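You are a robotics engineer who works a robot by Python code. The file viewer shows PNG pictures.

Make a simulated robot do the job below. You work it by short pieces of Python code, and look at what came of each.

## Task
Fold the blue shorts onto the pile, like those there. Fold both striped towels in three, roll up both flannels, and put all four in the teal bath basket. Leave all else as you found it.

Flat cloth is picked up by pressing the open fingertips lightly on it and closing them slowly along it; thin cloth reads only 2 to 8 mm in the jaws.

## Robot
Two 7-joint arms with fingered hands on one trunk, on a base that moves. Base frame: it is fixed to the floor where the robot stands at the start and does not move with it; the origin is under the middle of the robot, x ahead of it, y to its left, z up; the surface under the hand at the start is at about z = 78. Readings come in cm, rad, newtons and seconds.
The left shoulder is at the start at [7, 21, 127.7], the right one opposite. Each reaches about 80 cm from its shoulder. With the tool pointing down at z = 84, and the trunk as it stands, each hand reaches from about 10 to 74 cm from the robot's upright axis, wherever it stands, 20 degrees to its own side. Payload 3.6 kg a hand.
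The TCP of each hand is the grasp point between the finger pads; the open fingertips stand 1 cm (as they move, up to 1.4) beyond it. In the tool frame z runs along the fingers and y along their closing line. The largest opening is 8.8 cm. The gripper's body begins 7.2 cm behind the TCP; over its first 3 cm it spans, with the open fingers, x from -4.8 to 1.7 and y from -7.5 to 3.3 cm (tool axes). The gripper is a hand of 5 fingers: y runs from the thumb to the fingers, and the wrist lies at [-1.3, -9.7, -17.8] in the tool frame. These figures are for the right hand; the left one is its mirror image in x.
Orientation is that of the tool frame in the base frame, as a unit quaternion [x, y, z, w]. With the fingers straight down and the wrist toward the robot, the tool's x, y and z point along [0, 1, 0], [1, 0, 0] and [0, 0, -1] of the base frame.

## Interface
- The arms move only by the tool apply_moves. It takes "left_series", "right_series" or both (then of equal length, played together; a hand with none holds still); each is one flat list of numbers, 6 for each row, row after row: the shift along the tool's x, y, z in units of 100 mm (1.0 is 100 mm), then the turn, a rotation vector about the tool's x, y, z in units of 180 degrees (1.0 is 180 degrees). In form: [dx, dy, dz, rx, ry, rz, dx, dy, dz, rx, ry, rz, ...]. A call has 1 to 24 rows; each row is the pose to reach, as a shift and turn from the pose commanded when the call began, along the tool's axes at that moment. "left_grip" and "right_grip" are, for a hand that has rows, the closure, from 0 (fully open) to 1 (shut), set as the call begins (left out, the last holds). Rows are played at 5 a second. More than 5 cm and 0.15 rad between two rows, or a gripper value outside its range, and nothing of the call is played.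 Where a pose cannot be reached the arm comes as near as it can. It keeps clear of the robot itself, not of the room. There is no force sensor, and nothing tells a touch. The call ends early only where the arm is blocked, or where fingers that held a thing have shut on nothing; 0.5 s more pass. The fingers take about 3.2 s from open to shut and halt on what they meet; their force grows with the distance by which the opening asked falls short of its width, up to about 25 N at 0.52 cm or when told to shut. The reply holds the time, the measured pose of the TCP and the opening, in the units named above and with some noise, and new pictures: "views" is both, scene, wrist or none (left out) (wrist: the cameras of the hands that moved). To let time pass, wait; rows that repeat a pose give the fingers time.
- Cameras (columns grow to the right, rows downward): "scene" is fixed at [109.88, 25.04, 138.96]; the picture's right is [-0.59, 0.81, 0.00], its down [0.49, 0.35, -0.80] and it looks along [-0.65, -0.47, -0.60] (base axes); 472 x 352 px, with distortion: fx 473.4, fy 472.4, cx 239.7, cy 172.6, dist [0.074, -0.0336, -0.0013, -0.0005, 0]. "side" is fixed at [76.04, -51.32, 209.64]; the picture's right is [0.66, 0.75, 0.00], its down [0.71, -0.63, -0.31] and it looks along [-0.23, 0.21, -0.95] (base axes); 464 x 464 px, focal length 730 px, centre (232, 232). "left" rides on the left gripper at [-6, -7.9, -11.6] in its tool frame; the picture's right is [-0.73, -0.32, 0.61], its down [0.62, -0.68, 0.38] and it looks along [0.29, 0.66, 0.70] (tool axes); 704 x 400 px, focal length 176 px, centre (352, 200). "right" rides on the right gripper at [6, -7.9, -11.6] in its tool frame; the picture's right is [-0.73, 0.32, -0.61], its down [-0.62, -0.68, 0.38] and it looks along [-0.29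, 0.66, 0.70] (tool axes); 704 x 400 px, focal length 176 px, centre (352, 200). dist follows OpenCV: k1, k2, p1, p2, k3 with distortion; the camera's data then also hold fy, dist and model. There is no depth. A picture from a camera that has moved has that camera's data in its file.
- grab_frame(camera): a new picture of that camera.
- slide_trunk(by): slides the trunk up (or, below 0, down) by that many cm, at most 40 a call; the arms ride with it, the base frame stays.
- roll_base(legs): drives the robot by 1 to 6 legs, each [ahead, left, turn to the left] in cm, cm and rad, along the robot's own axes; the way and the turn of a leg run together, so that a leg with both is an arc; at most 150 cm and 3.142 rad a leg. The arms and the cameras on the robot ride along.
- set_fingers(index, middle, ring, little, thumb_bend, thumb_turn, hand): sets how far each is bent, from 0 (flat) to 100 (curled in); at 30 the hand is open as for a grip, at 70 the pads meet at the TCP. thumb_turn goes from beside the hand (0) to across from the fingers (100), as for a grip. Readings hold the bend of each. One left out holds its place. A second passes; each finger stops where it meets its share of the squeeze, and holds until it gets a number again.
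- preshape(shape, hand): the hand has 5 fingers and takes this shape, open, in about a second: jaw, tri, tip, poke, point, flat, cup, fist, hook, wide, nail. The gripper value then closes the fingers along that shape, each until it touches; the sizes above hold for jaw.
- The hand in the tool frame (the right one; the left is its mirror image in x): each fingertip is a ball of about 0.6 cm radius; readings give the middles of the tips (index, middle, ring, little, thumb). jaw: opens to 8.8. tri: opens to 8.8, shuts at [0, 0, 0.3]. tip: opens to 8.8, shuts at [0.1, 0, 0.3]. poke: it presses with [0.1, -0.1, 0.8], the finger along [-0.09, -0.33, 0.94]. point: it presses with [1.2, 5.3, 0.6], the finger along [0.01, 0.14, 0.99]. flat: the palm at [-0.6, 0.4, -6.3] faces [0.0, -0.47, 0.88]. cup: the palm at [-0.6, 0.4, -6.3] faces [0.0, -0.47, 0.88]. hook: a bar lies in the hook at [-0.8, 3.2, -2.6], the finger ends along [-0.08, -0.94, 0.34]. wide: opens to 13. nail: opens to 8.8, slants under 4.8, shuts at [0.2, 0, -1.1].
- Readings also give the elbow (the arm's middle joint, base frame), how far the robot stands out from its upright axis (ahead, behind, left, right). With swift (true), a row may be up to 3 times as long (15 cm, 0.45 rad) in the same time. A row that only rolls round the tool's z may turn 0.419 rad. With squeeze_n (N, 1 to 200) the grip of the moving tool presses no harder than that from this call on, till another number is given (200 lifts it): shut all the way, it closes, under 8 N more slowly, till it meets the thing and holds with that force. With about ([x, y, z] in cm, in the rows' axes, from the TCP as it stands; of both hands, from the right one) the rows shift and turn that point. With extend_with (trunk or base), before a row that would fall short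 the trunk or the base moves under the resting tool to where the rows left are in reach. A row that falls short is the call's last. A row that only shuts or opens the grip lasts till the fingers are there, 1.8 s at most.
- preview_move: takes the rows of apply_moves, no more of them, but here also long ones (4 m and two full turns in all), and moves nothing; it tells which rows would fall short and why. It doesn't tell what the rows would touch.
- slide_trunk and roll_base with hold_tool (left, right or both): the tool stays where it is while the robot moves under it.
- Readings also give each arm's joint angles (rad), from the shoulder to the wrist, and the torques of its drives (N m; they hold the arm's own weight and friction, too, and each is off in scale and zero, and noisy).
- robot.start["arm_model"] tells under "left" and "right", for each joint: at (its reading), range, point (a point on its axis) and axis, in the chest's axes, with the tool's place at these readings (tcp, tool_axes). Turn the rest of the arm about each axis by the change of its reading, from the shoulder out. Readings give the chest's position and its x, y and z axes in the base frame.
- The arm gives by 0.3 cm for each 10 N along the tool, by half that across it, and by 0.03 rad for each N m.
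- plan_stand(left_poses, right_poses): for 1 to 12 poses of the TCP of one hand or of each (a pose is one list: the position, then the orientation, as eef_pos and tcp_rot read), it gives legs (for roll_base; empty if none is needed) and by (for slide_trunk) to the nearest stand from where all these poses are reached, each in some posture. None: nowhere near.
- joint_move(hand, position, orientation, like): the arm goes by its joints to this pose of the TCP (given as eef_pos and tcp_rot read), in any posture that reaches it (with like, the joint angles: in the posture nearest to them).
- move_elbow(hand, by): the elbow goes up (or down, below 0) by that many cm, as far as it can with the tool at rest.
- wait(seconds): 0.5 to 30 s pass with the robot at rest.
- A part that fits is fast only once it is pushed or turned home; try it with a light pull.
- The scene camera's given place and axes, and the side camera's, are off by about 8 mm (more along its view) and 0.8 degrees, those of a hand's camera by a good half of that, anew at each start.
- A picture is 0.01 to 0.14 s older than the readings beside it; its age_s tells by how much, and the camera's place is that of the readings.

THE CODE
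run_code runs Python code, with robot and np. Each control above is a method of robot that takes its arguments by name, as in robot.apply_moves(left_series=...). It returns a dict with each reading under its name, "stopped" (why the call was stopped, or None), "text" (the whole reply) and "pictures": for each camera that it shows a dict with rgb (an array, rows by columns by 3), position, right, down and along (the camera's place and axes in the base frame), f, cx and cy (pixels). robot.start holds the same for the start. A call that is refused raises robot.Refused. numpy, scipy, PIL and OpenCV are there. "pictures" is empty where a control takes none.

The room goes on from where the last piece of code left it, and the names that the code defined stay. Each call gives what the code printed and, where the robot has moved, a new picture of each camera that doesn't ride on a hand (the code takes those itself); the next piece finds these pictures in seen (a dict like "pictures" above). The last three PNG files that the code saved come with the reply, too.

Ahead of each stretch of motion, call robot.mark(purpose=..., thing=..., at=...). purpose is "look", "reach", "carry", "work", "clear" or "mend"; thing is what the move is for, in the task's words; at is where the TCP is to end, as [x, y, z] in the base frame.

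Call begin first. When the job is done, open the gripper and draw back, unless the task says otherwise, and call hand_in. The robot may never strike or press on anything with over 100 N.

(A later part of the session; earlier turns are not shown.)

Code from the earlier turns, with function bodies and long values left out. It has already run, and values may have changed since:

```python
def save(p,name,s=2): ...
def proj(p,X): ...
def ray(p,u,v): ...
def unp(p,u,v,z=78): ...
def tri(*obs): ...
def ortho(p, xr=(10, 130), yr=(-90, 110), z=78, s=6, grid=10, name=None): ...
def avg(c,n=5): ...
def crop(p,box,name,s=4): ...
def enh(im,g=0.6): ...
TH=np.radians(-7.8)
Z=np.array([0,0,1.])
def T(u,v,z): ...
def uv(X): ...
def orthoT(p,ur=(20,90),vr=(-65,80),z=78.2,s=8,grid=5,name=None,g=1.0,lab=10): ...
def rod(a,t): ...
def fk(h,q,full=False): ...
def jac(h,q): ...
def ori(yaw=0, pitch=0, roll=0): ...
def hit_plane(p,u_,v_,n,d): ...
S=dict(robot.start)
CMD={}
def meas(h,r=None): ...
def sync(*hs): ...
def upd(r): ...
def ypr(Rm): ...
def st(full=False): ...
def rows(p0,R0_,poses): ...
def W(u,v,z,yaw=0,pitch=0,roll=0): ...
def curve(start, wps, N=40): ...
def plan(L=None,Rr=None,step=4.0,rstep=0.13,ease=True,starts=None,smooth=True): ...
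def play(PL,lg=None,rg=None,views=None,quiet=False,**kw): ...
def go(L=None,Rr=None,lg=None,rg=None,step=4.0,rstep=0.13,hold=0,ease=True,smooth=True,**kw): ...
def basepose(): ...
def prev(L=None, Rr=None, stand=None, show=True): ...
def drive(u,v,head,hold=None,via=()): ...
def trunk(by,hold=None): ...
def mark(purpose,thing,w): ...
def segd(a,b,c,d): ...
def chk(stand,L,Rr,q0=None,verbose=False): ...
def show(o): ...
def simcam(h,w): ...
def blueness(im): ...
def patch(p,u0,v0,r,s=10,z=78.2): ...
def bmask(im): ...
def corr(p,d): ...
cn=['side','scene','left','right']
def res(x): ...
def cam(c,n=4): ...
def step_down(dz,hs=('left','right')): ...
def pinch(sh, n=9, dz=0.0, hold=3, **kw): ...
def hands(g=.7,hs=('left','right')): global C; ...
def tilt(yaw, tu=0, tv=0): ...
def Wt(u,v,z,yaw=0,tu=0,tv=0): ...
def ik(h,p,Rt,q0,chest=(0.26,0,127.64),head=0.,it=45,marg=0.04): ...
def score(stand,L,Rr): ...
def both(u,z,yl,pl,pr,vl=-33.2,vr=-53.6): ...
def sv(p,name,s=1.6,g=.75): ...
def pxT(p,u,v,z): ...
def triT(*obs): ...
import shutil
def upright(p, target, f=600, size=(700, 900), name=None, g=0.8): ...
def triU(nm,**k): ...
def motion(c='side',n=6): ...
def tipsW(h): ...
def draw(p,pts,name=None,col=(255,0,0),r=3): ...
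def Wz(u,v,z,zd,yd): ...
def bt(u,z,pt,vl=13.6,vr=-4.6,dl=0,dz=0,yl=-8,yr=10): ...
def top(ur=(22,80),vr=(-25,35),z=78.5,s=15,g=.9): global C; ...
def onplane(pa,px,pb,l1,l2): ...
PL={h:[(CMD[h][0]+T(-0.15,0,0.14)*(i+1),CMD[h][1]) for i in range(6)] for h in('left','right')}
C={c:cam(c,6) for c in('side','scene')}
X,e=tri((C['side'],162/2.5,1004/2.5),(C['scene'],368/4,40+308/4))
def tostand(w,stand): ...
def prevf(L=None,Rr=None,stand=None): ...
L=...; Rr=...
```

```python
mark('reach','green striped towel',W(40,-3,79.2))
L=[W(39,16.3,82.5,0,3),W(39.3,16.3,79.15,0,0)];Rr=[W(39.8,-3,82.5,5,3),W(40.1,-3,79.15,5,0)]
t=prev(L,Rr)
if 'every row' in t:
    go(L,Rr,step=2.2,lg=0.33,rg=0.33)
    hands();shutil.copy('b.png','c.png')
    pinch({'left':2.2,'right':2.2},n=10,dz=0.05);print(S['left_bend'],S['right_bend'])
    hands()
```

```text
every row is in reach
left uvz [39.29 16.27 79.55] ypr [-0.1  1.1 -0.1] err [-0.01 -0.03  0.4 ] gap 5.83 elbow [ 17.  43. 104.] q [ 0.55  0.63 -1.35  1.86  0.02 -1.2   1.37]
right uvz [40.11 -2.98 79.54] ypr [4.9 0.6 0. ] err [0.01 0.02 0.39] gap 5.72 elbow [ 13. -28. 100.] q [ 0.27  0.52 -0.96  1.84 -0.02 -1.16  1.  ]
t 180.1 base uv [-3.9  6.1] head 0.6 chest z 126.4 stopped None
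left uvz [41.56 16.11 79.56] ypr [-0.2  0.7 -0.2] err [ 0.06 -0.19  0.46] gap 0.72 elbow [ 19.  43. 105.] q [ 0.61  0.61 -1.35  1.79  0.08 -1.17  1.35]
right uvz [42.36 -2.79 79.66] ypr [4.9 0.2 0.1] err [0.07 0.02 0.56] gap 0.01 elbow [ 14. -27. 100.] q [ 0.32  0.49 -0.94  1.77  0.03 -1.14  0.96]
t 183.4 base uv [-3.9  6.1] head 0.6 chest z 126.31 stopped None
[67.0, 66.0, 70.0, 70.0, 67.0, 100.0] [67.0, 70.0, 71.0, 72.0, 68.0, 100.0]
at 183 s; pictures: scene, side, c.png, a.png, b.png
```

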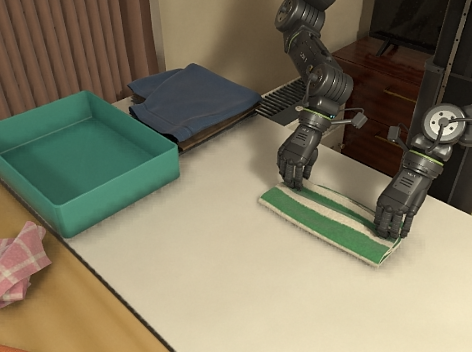

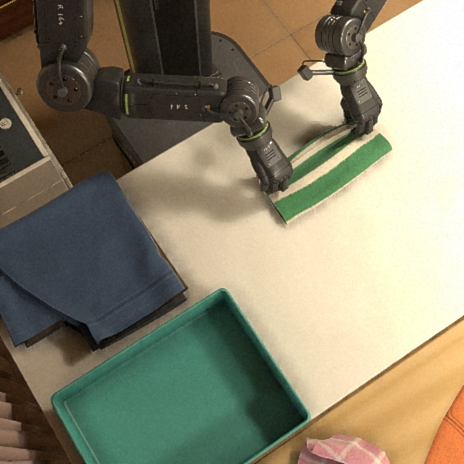

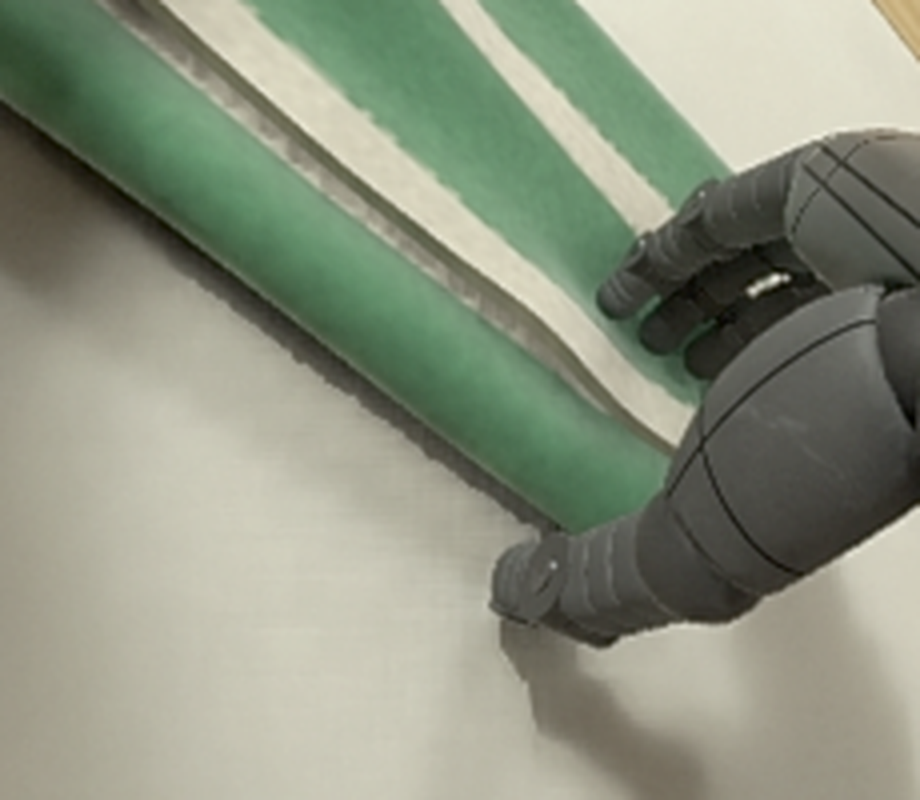

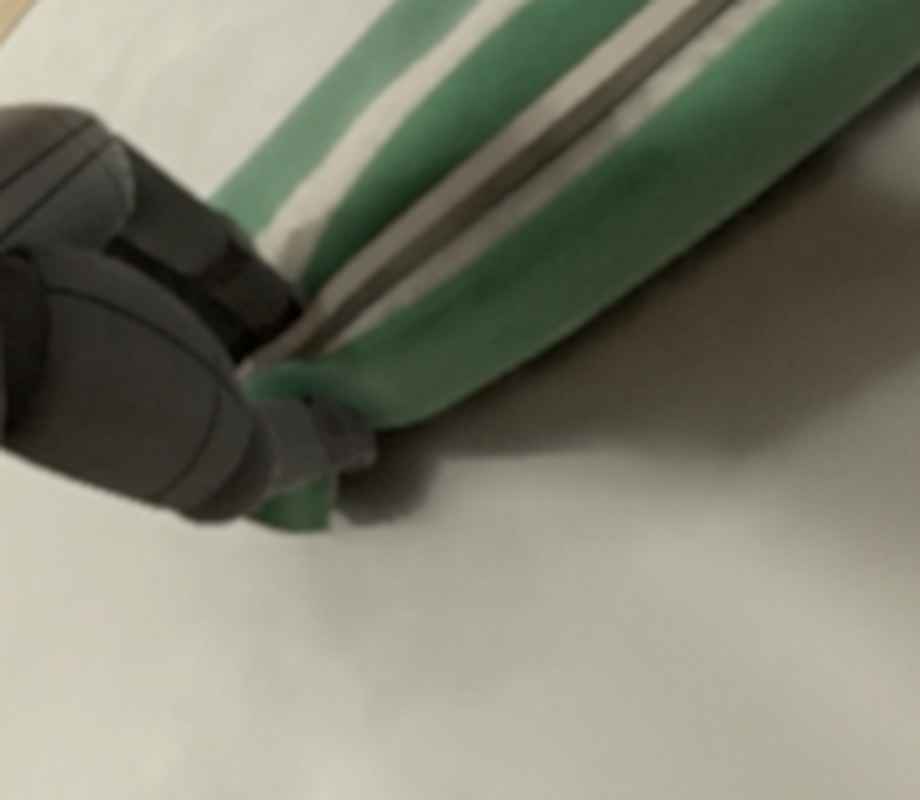

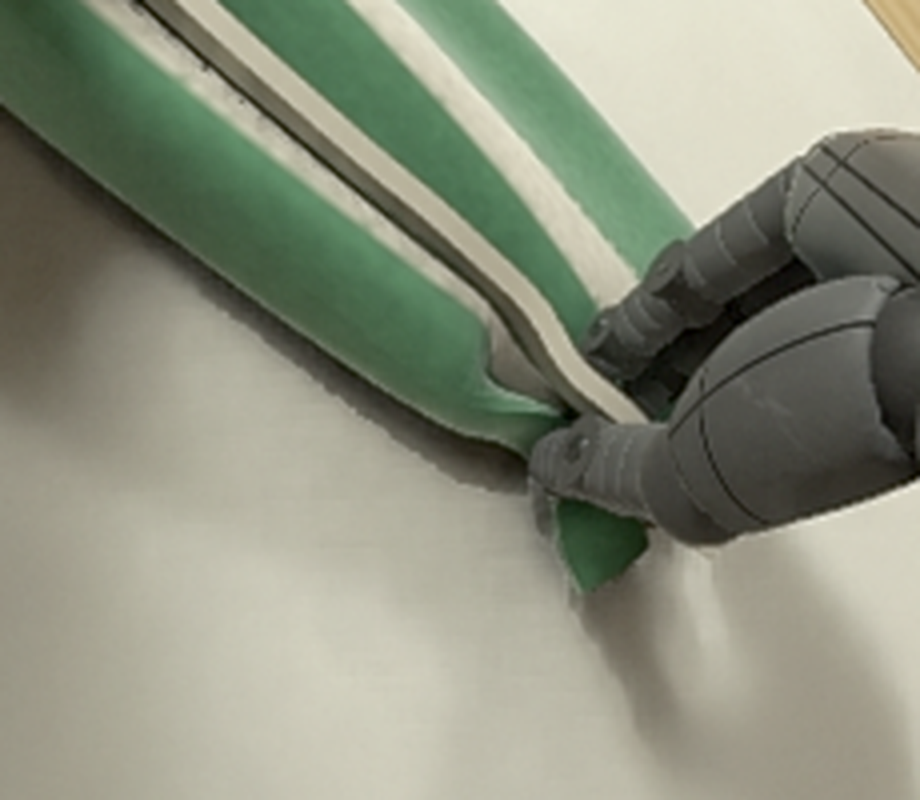

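```python
mark('carry','green striped towel',W(71,-51,81))
L=[Wt(44,15.5,86,0,5),Wt(52,10.5,96,3,12),Wt(59,5,100,5,15)];Rr=[Wt(45.2,-3.5,86,6,5),Wt(56,-8.2,96,14,12),Wt(65.5,-13,100,20,15)]
print(prevf(L,Rr))
print(prevf(None,Rr),prevf(L,None))
```

```text
ok
ok ok
at 183 s; pictures: scene, side
```

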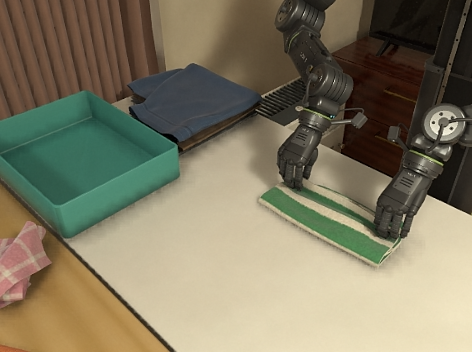

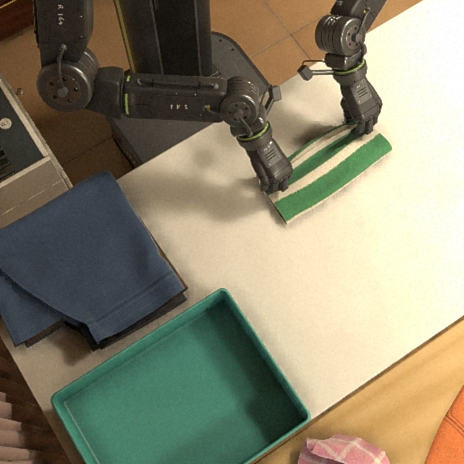

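```python
go(L,Rr,step=3);print(S['left_bend'],S['right_bend'])
C={c:cam(c,1) for c in cn}
tg=T(63,-4,95)
UP={'scene':upright(C['scene'],tg,1500,(900,600),name='a.png')};sv(C['right'],'b.png');sv(C['left'],'c.png')
```

```text
left uvz [58.98  4.87 99.95] ypr [ 5.2 14.9 -1.4] err [-0.02 -0.13 -0.05] gap 0.43 elbow [ 31.  31. 113.] q [ 1.11  0.21 -1.31  1.46  0.24 -1.36  1.32]
right uvz [ 65.51 -13.18 100.02] ypr [20.6 14.  -5. ] err [ 0.01 -0.18  0.02] gap 0.0 elbow [ 26. -30. 112.] q [ 0.91  0.59 -0.82  1.36  0.71 -0.89  0.21]
t 187.0 base uv [-3.9  6.1] head 0.6 chest z 126.31 stopped None
[65.0, 65.0, 70.0, 71.0, 68.0, 100.0] [64.0, 68.0, 72.0, 72.0, 69.0, 99.0]
at 187 s; pictures: scene, side, a.png, b.png, c.png
```

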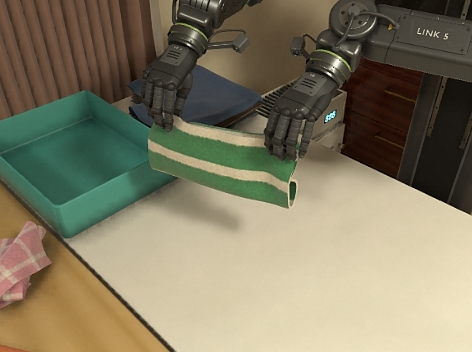

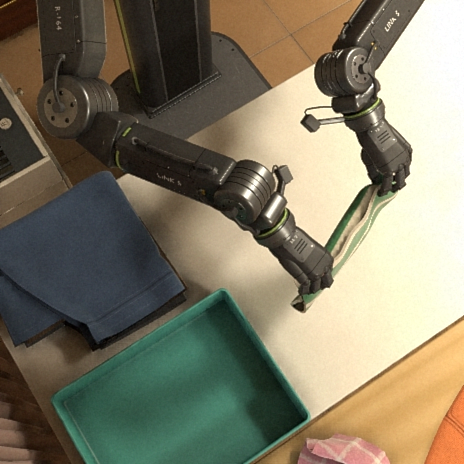

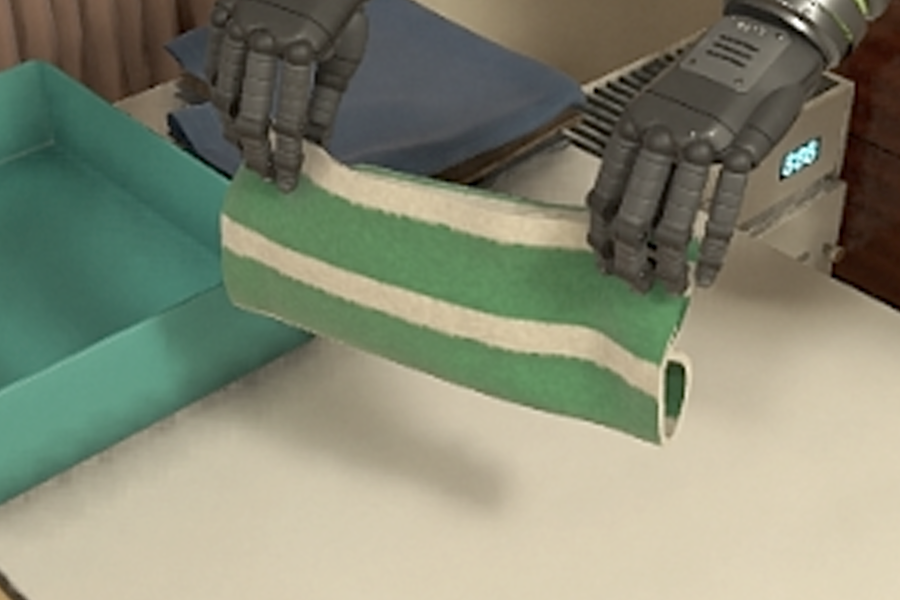

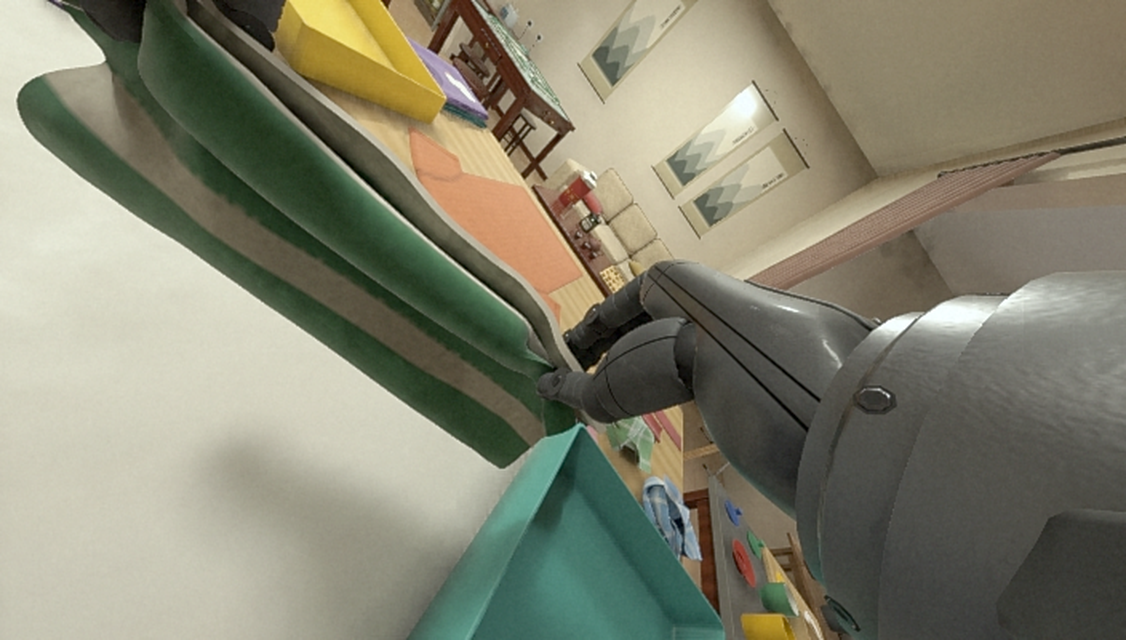

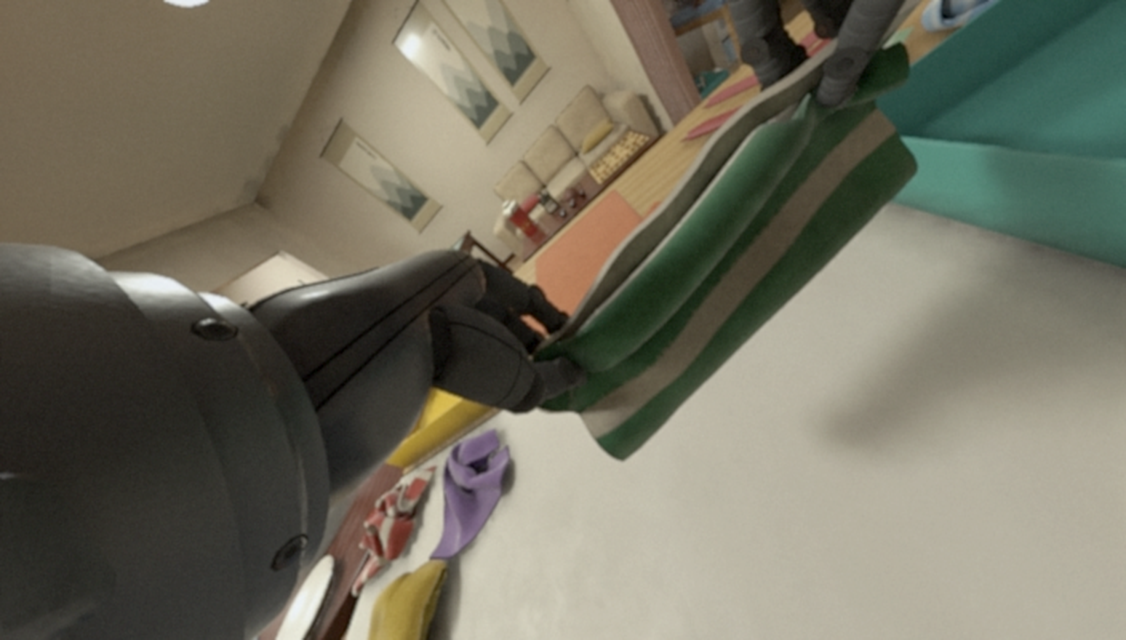

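```python
drive(16,-8,-20)
L=[Wt(78.3,-31.8,95,-15,12),Wt(78.3,-31.8,89,-15,12),Wt(75.5,-31.8,85.5,-15,16),Wt(71,-31.8,81.3,-15,20)];Rr=[Wt(78.3,-51,95,0,12),Wt(78.3,-51,89,0,12),Wt(75.5,-51,85.5,0,16),Wt(71,-51,81.3,0,20)]
print(prevf(L,Rr))
C={c:cam(c,1) for c in cn}
UP={'scene':upright(C['scene'],T(72,-42,90),1500,(900,700),name='a.png')};sv(C['right'],'b.png')
```

```text
left uvz [ 74.46 -31.25  99.82] ypr [-15.3  14.9  -1.4] err [0. 0. 0.] gap 0.41 elbow [ 57.   3. 113.] q [ 1.11  0.21 -1.31  1.46  0.24 -1.36  1.32]
right uvz [ 74.25 -50.41  99.88] ypr [ 0.1 14.  -5.1] err [0. 0. 0.] gap 0.0 elbow [ 31. -52. 112.] q [ 0.91  0.59 -0.82  1.36  0.71 -0.89  0.21]
t 189.8 base uv [16.2 -7.9] head -20.0 chest z 126.31 stopped None
ok
at 190 s; pictures: scene, side, a.png, b.png
```

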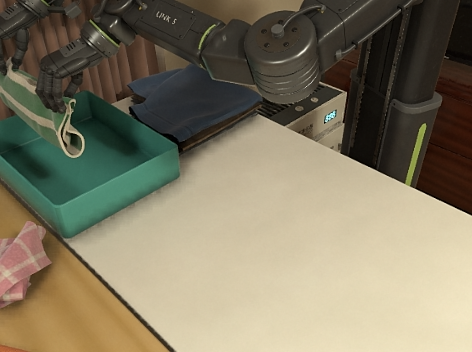

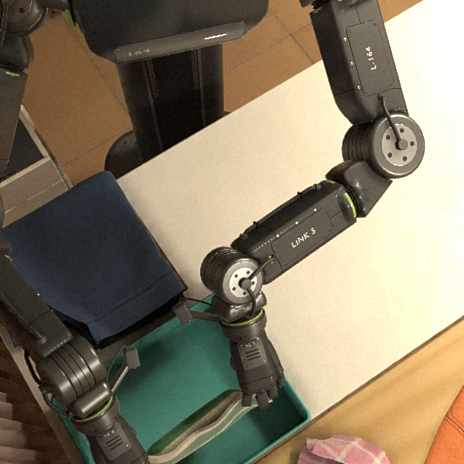

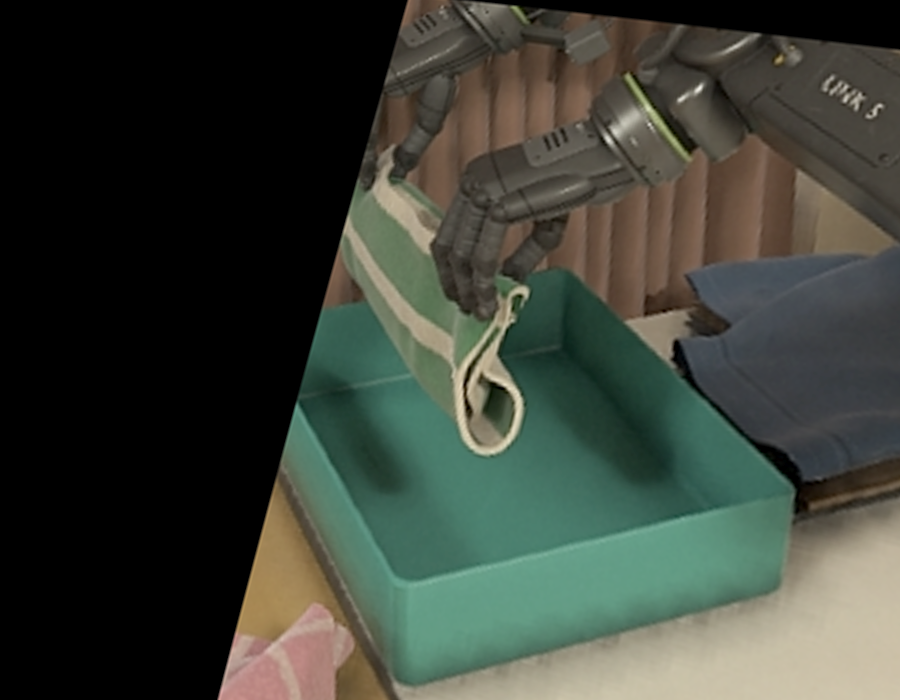

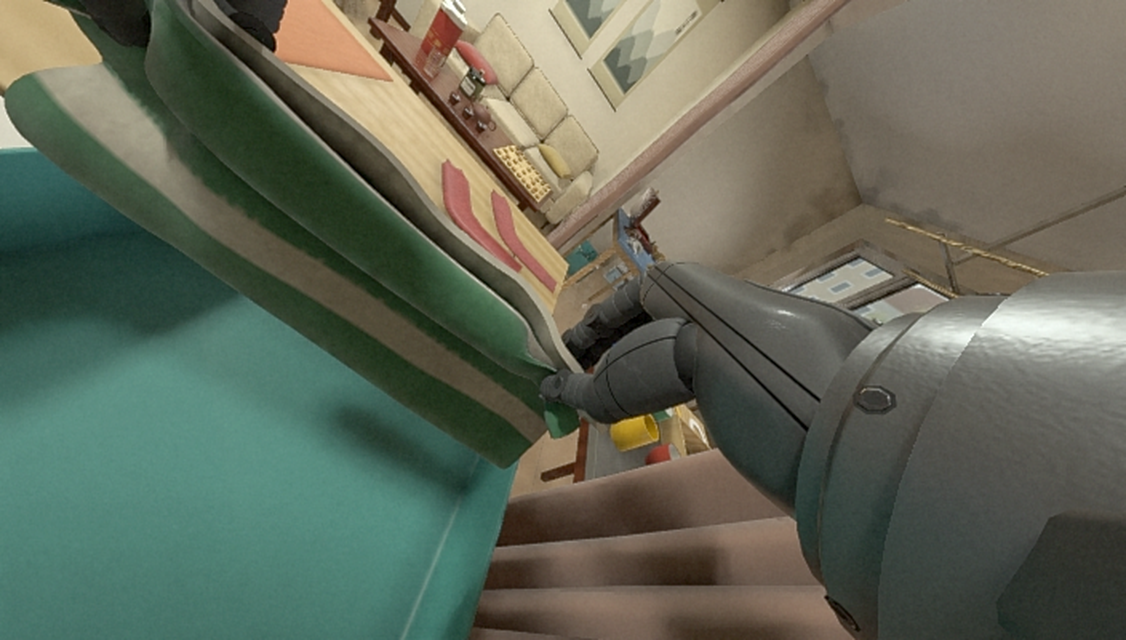

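```python
L=[Wt(77.6,-31.9,94,-14,12),Wt(77.6,-31.9,88.8,-13,12),Wt(75,-31.9,85.8,-12,16),Wt(70.8,-31.9,81.8,-12,21)];Rr=[Wt(77.6,-51.1,94,0,12),Wt(77.6,-51.1,88.8,0,12),Wt(75,-51.1,85.8,0,16),Wt(70.8,-51.1,81.8,0,21)]
t=prevf(L,Rr);print(t)
if t=='ok': go(L,Rr,step=2.2)
C={c:cam(c,1) for c in cn}
UP={'scene':upright(C['scene'],T(72,-42,84),1800,(900,700),name='a.png')};sv(C['right'],'b.png');sv(C['left'],'c.png')
```

```text
ok
left uvz [ 70.71 -31.84  81.91] ypr [-12.9  20.3   4.5] err [-0.09  0.06  0.11] gap 0.36 elbow [ 50.  -2. 106.] q [ 0.85 -0.01 -1.52  1.01 -0.17 -1.19  1.63]
right uvz [ 70.7  -51.08  81.88] ypr [-0.  21.1 -0. ] err [-0.1   0.02  0.08] gap 0.0 elbow [ 28. -48. 105.] q [ 0.61  0.5  -0.77  1.02  0.95 -0.3  -0.19]
t 193.2 base uv [16.2 -7.9] head -20.0 chest z 126.32 stopped None
at 193 s; pictures: scene, side, a.png, b.png, c.png
```

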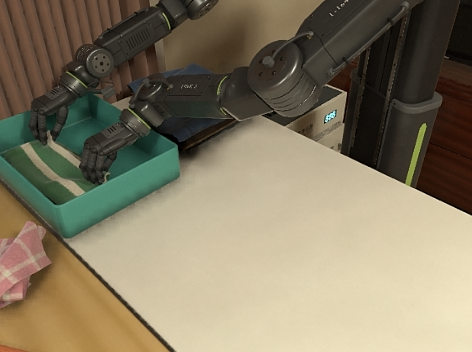

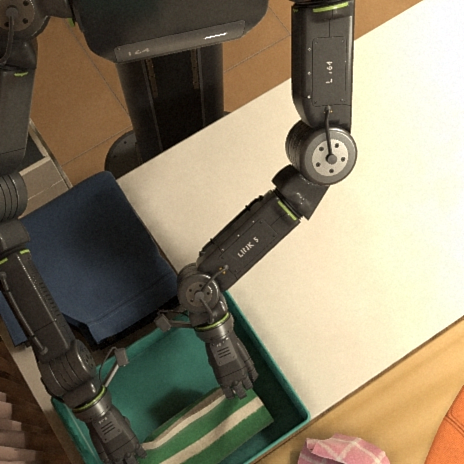

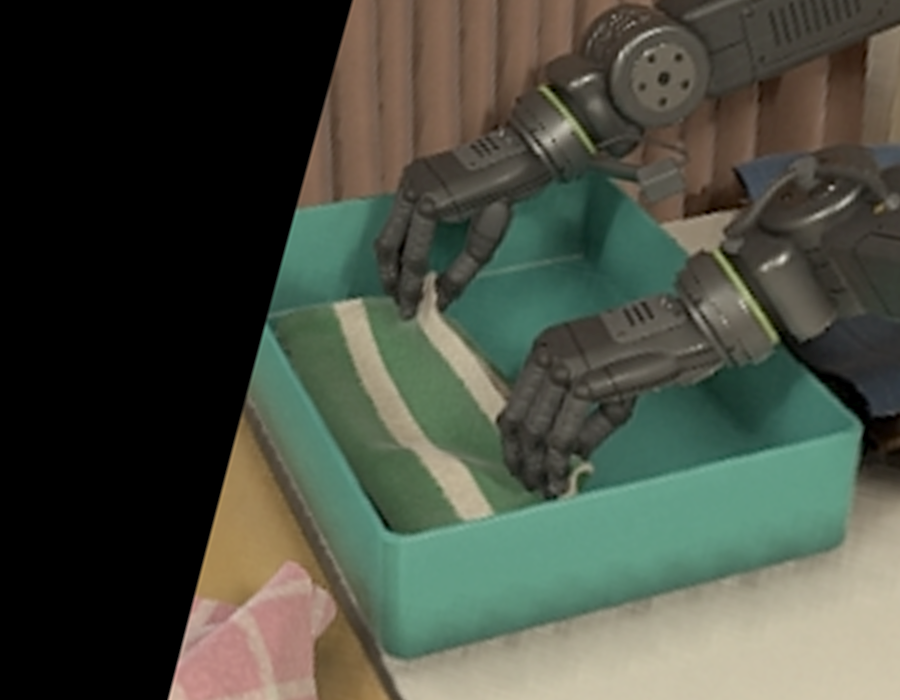

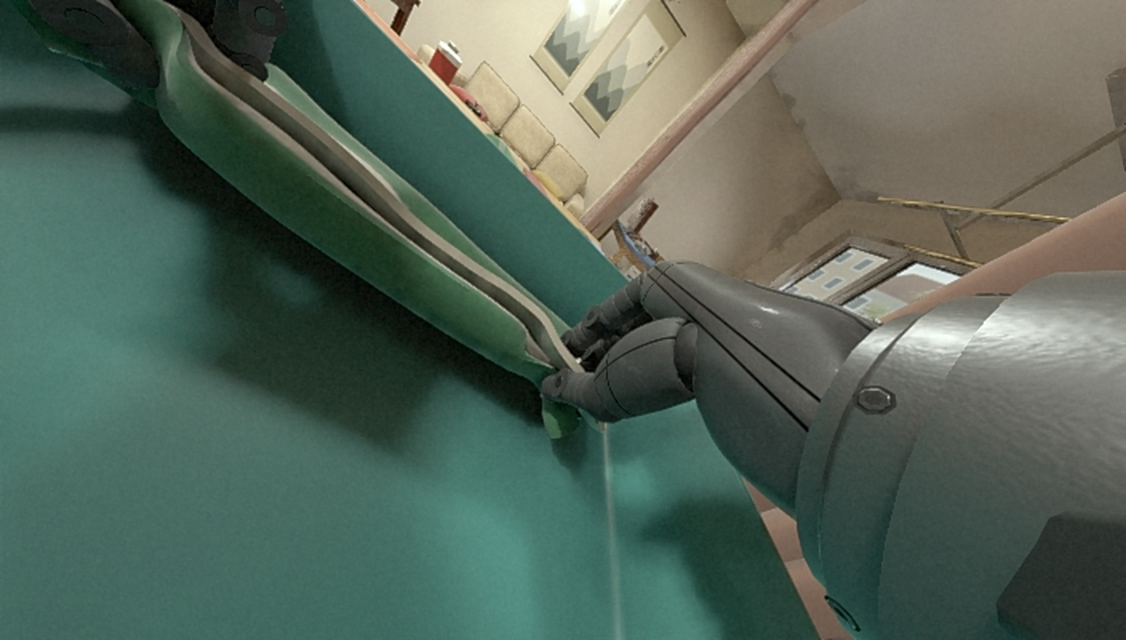

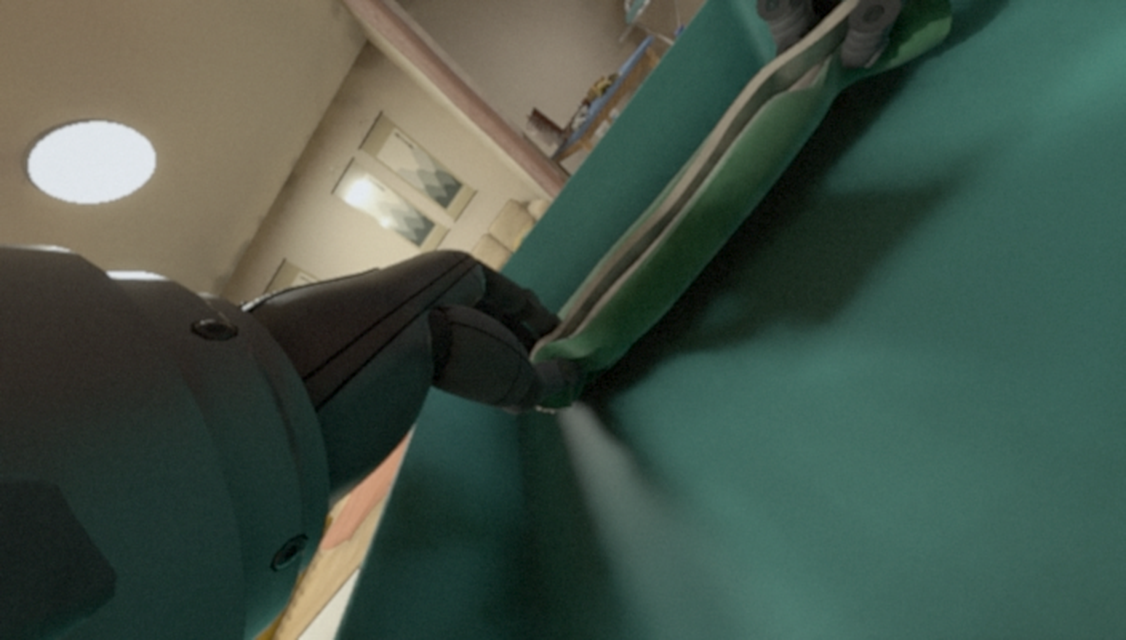

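```python
st(True)
top((45,95),(-70,-10),80,10)
```

```text
left uvz [ 70.71 -31.84  81.91] ypr [-12.9  20.3   4.5] err [-0.09  0.06  0.11] gap 0.36 elbow [ 50.  -2. 106.] q [ 0.85 -0.01 -1.52  1.01 -0.17 -1.19  1.63]
   bend [64.0, 66.0, 71.0, 71.0, 69.0, 100.0] tips [[-0.61, 1.21, 0.41], [1.03, 1.01, 0.4], [2.26, 0.45, 0.14], [3.57, 0.53, -1.0], [-0.33, -0.57, 0.11]] tau [13.18, -2.79, 4.14, 2.26, -0.59, -0.2, 0.09]
right uvz [ 70.7  -51.08  81.88] ypr [-0.  21.1 -0. ] err [-0.1   0.02  0.08] gap 0.0 elbow [ 28. -48. 105.] q [ 0.61  0.5  -0.77  1.02  0.95 -0.3  -0.19]
   bend [63.0, 68.0, 72.0, 72.0, 69.0, 100.0] tips [[0.65, 0.86, 0.53], [-1.1, 0.74, 0.38], [-2.28, -0.01, 0.1], [-3.45, 0.03, -0.99], [0.22, -0.84, 0.3]] tau [12.92, 4.08, 3.8, 3.62, -0.05, 0.49, -0.07]
t 193.2 base uv [16.2 -7.9] head -20.0 chest z 126.32 stopped None
at 193 s; pictures: a.png, b.png
```

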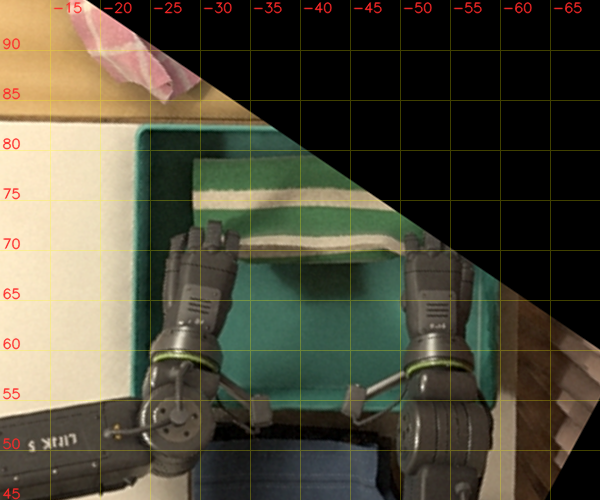

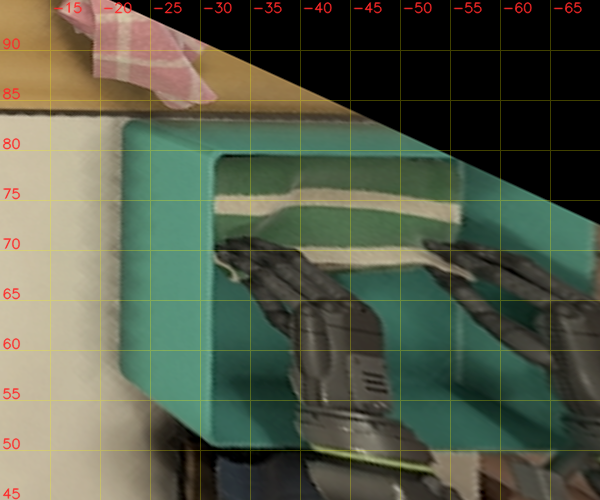

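```python
hands()
sv(cam('scene',3),'c.png')
```

```text
at 193 s; pictures: a.png, b.png, c.png
```

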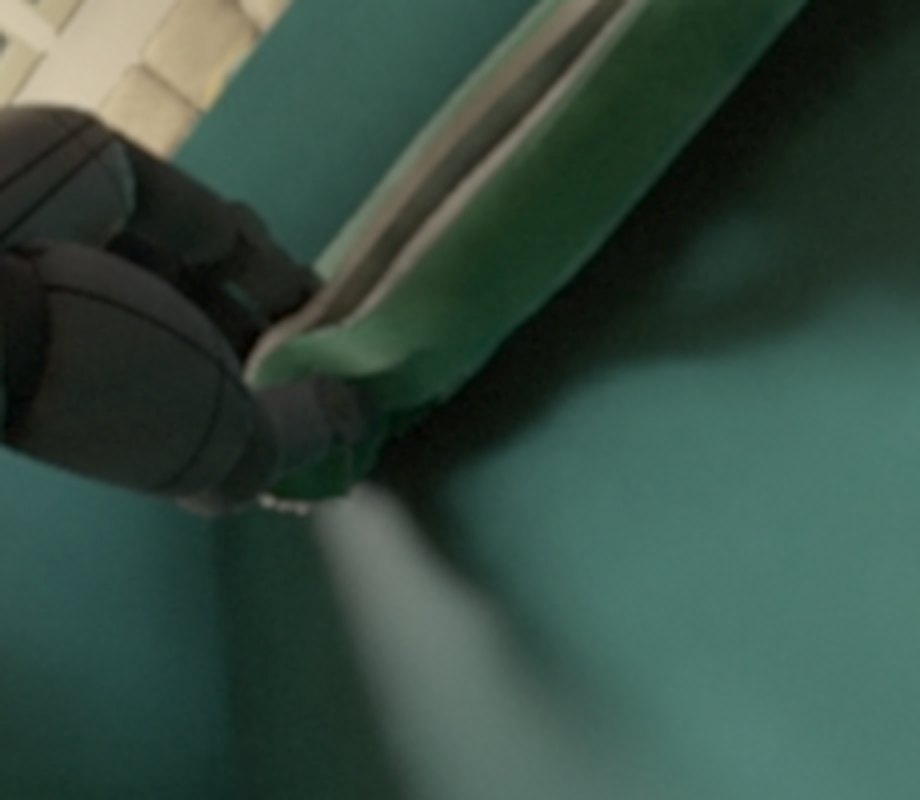

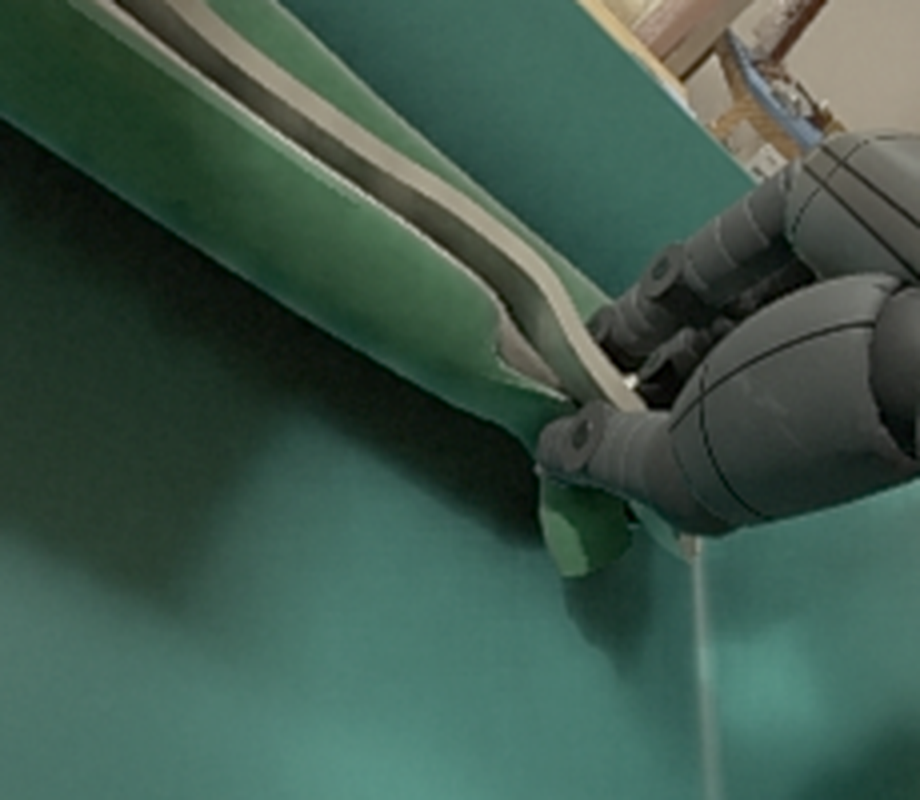

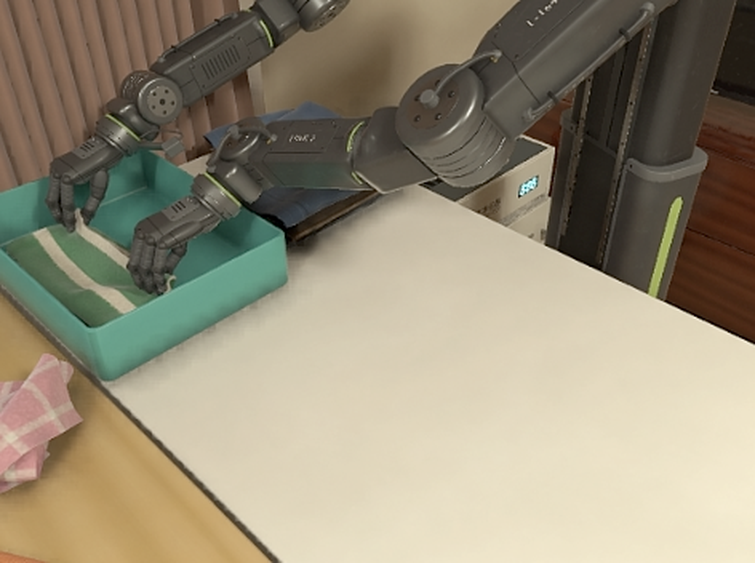

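```python
L=[Wt(69.2,-31.9,81.7,-12,20),Wt(67.6,-31.9,82.6,-12,18),Wt(66.8,-31.7,86,-12,16),Wt(66.5,-30,94,-12,16)]
Rr=[Wt(69.2,-51.1,81.7,0,20),Wt(67.6,-51.1,82.6,0,18),Wt(66.8,-50.9,86,0,16),Wt(65,-50,94,-3,16)]
print(prevf(L,Rr))
mark('clear','green striped towel',L[-1])
P1=plan(L[:2],Rr[:2],step=0.45,ease=False)
P2=plan(L[2:],Rr[2:],step=2.5,starts={'left':L[1],'right':Rr[1]})
PL={h:P1[h]+P2[h] for h in P1}
print(len(P1['left']),len(P2['left']))
play(PL,0.5,0.5)
top((45,95),(-70,-10),80,10)
sv(cam('scene',3),'c.png')
```

```text
ok
8 6
left uvz [ 66.44 -29.92  94.05] ypr [-12.6  15.6   3.5] err [-0.06  0.08  0.05] gap 4.4 elbow [41. -1. 99.] q [ 0.4  -0.15 -0.73  1.6  -0.56 -1.41  0.81]
right uvz [ 64.94 -49.92  94.15] ypr [-3.1 16.1  0.7] err [-0.06  0.08  0.15] gap 4.39 elbow [ 21. -53. 106.] q [ 0.48  0.72 -0.56  1.69  0.64 -0.82  0.28]
t 196.6 base uv [16.2 -7.9] head -20.0 chest z 126.26 stopped None
at 197 s; pictures: scene, side, a.png, b.png, c.png
```

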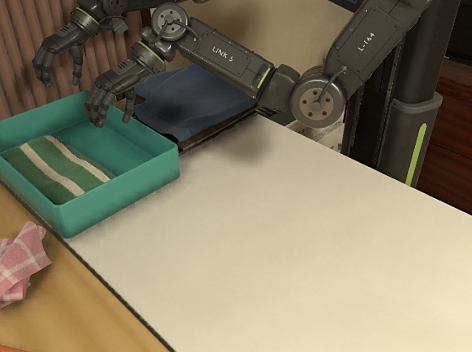

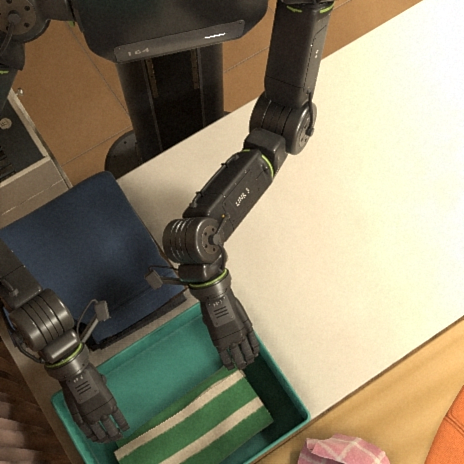

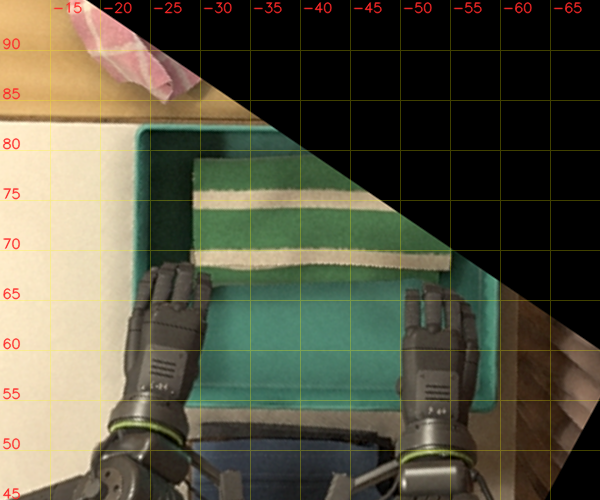

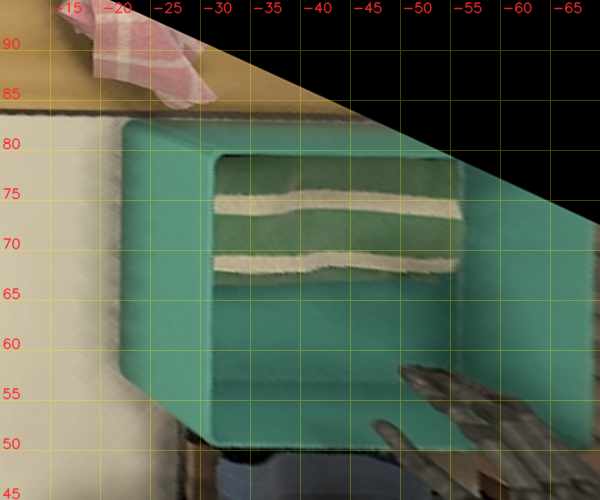

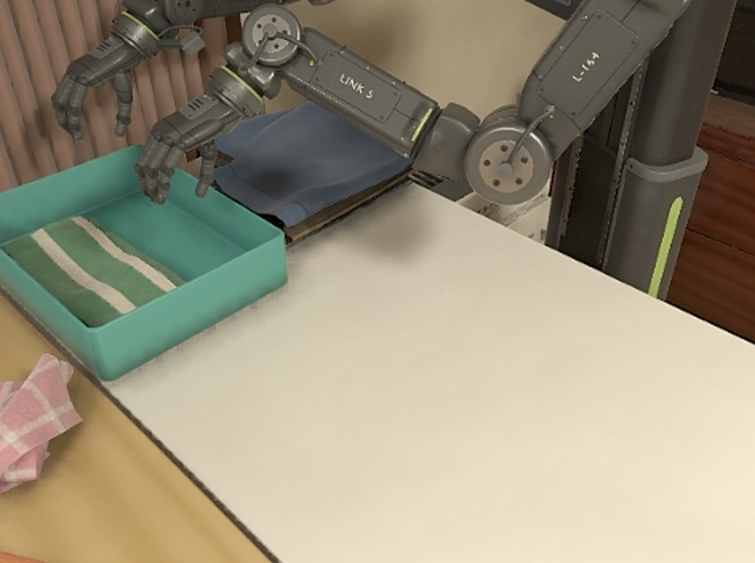

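```python
print({k:v for k,v in S.items() if 'stand' in k or 'out' in k or 'extent' in k})
print([k for k in S.keys()])
for stand in [(12,37,8,126),(10,38,5,126),(8,38,10,126),(13,36,12,126)]:
    for w in [Wt(79,58,79,0,8),Wt(65,63,79,0,0),Wt(63,75,79,10,0),Wt(58,62,100,8,10),Wt(78,72,79,10,10)]:
        print(stand,uv(w[0]).round(0),np.round(score(stand,[w],None),2))
```

```text
{'stands out': [65.0, 27.0, 27.0, 48.0], "left joints allow a turn about the tool's z of": [2.793, 0.0], "right joints allow a turn about the tool's z of": [1.222, -1.92], 'left hand out of reach, approached as far as the arm can': 'row 5 (row 5: joint 3, 6 at its end (1 is at the shoulder); short by 0.5 cm and 0.017 rad)'}
['stopped', 'text', 'time_s', 'left_eef_pos', 'left_tcp_rot', 'left_finger_gap', 'left_shape', 'left_bend', 'left_fingertips', 'left_joint angles', 'left_joint torques', 'left_elbow', 'right_eef_pos', 'right_tcp_rot', 'right_finger_gap', 'right_shape', 'right_bend', 'right_fingertips', 'right_joint angles', 'right_joint torques', 'right_elbow', 'trunk travel left (down, up)', 'robot x, y, heading', 'stands out', 'chest position', 'chest axes', 'pictures', 'arm_model', "left joints allow a turn about the tool's z of", "right joints allow a turn about the tool's z of", 'left hand out of reach, approached as far as the arm can']
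(12, 37, 8, 126) [79. 58. 79.] [ 0.    0.39 60.   99.  ]
(12, 37, 8, 126) [65. 63. 79.] [ 0.    0.69 50.   99.  ]
(12, 37, 8, 126) [63. 75. 79.] [ 0.   0.8 50.  99. ]
(12, 37, 8, 126) [ 58.  62. 100.] [ 0.    0.17 31.   99.  ]
(12, 37, 8, 126) [78. 72. 79.] [ 0.    0.32 60.   99.  ]
(10, 38, 5, 126) [79. 58. 79.] [ 0.5   0.32 60.   99.  ]
(10, 38, 5, 126) [65. 63. 79.] [ 0.   0.7 50.  99. ]
(10, 38, 5, 126) [63. 75. 79.] [ 0.   0.8 51.  99. ]
(10, 38, 5, 126) [ 58.  62. 100.] [ 0.    0.16 32.   99.  ]
(10, 38, 5, 126) [78. 72. 79.] [ 0.6   0.32 60.   99.  ]
(8, 38, 10, 126) [79. 58. 79.] [ 3.8   0.32 60.   99.  ]
(8, 38, 10, 126) [65. 63. 79.] [ 0.    0.75 53.   99.  ]
(8, 38, 10, 126) [63. 75. 79.] [ 0.    0.82 53.   99.  ]
(8, 38, 10, 126) [ 58.  62. 100.] [ 0.    0.19 36.   99.  ]
(8, 38, 10, 126) [78. 72. 79.] [ 3.7   0.32 60.   99.  ]
(13, 36, 12, 126) [79. 58. 79.] [ 0.3   0.32 60.   99.  ]
(13, 36, 12, 126) [65. 63. 79.] [ 0.    0.71 50.   99.  ]
(13, 36, 12, 126) [63. 75. 79.] [ 0.    0.81 51.   99.  ]
(13, 36, 12, 126) [ 58.  62. 100.] [ 0.    0.19 32.   99.  ]
(13, 36, 12, 126) [78. 72. 79.] [ 0.6   0.32 60.   99.  ]
at 197 s; pictures: none, as the robot has not moved
```

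```python
stand=(12,37,8,S['chest position'][2])
Lf=[Wt(62,58,99,4,12)];Rf=[Wt(58,28,100,12,12)]
L=tostand(Lf,stand);Rr=tostand(Rf,stand)
print([uv(w[0]).round(1) for w in L+Rr])
t=prevf(L,Rr);print(t)
if t=='ok':
    mark('reach','red striped towel',Lf[0])
    go(L,Rr,lg=0.45,rg=0.45)
    drive(12,37,8)
    C={c:cam(c) for c in ('left','right')}
    sv(C['left'],'a.png');sv(C['right'],'b.png')
    orthoT(C['left'],(45,90),(28,85),z=79.5,s=15,name='c.png',g=.8)
```

```text
[array([ 70.2, -12.9,  99. ]), array([ 52.6, -37.5, 100. ])]
[5 rows] left hand would fall short: row 5 (row 5: the arm would meet the robot's body; short by 2.1 cm and 0.035 rad; another posture of the arm reaches the last pose; with extend_with the robot looks for a place from which the rows are in reach)
at 197 s; pictures: scene, side
```

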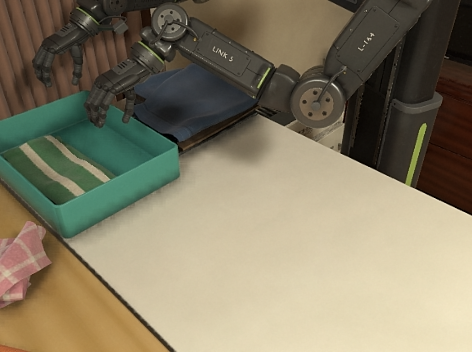

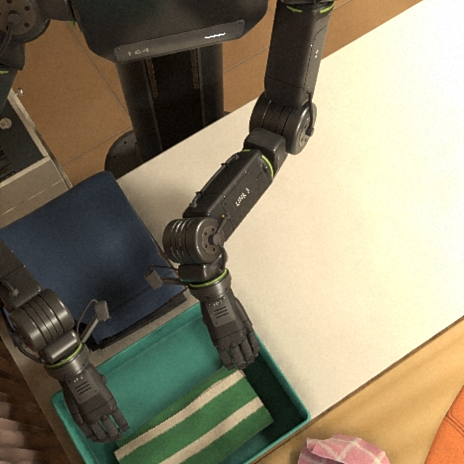

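```python
for Lf in ([Wt(64,58,98,0,20)],[Wt(64,60,98,-5,20)],[Wt(66,60,98,0,18)],[Wt(63,58,96,-8,15)],[Wt(65,56,97,-5,15)]):
    L=tostand(Lf,stand);print(uv(Lf[0][0]),ypr(Lf[0][1]).round(0),prevf(L,Rr))
```

```text
[64. 58. 98.] [-0. 20.  0.] ok
[64. 60. 98.] [-5. 20.  2.] ok
[66. 60. 98.] [ 0. 18.  0.] ok
[63. 58. 96.] [-8. 15.  2.] ok
[65. 56. 97.] [-5. 15.  1.] ok
at 197 s; pictures: scene, side
```

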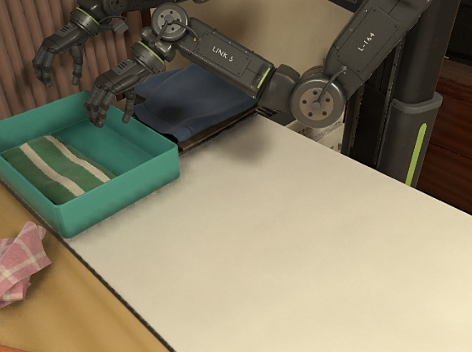

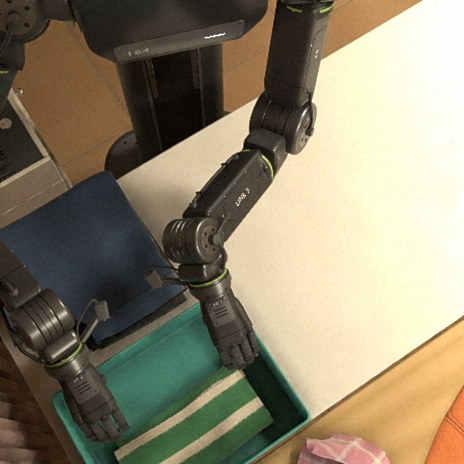

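```python
Lf=[Wt(65,58,96,-5,14)];L=tostand(Lf,stand)
t=prevf(L,Rr);print(t)
if t=='ok':
    mark('reach','red striped towel',Lf[0])
    go(L,Rr,lg=0.45,rg=0.45)
    drive(12,37,8)
    C={c:cam(c) for c in ('left','right')}
    sv(C['left'],'a.png');sv(C['right'],'b.png')
    orthoT(C['left'],(45,90),(28,85),z=79.5,s=15,name='c.png',g=.8)
```

```text
ok
left uvz [ 72.84 -14.13  96.12] ypr [-33.   14.1   1.3] err [-0.02  0.14  0.12] gap 4.73 elbow [ 45.  16. 100.] q [ 0.35  0.41 -0.45  1.95  0.23 -1.2   0.37]
right uvz [ 52.49 -37.29 100.22] ypr [-15.9  11.8  -2.3] err [-0.09  0.16  0.22] gap 4.88 elbow [ 24. -59. 119.] q [ 1.22  0.98 -1.64  2.42  0.31 -1.41  1.49]
t 199.1 base uv [16.2 -7.9] head -20.0 chest z 126.32 stopped None
left uvz [64.36 58.17 96.12] ypr [-4.7 14.1  1.2] err [0. 0. 0.] gap 4.73 elbow [ 26.  71. 100.] q [ 0.34  0.41 -0.45  1.95  0.23 -1.2   0.37]
right uvz [ 57.53  28.11 100.16] ypr [12.6 11.7 -2.6] err [0. 0. 0.] gap 4.88 elbow [ 43.  -4. 119.] q [ 1.22  0.98 -1.64  2.42  0.31 -1.41  1.49]
t 202.3 base uv [11.6 36.5] head 8.5 chest z 126.32 stopped None
at 202 s; pictures: scene, side, a.png, b.png, c.png
```

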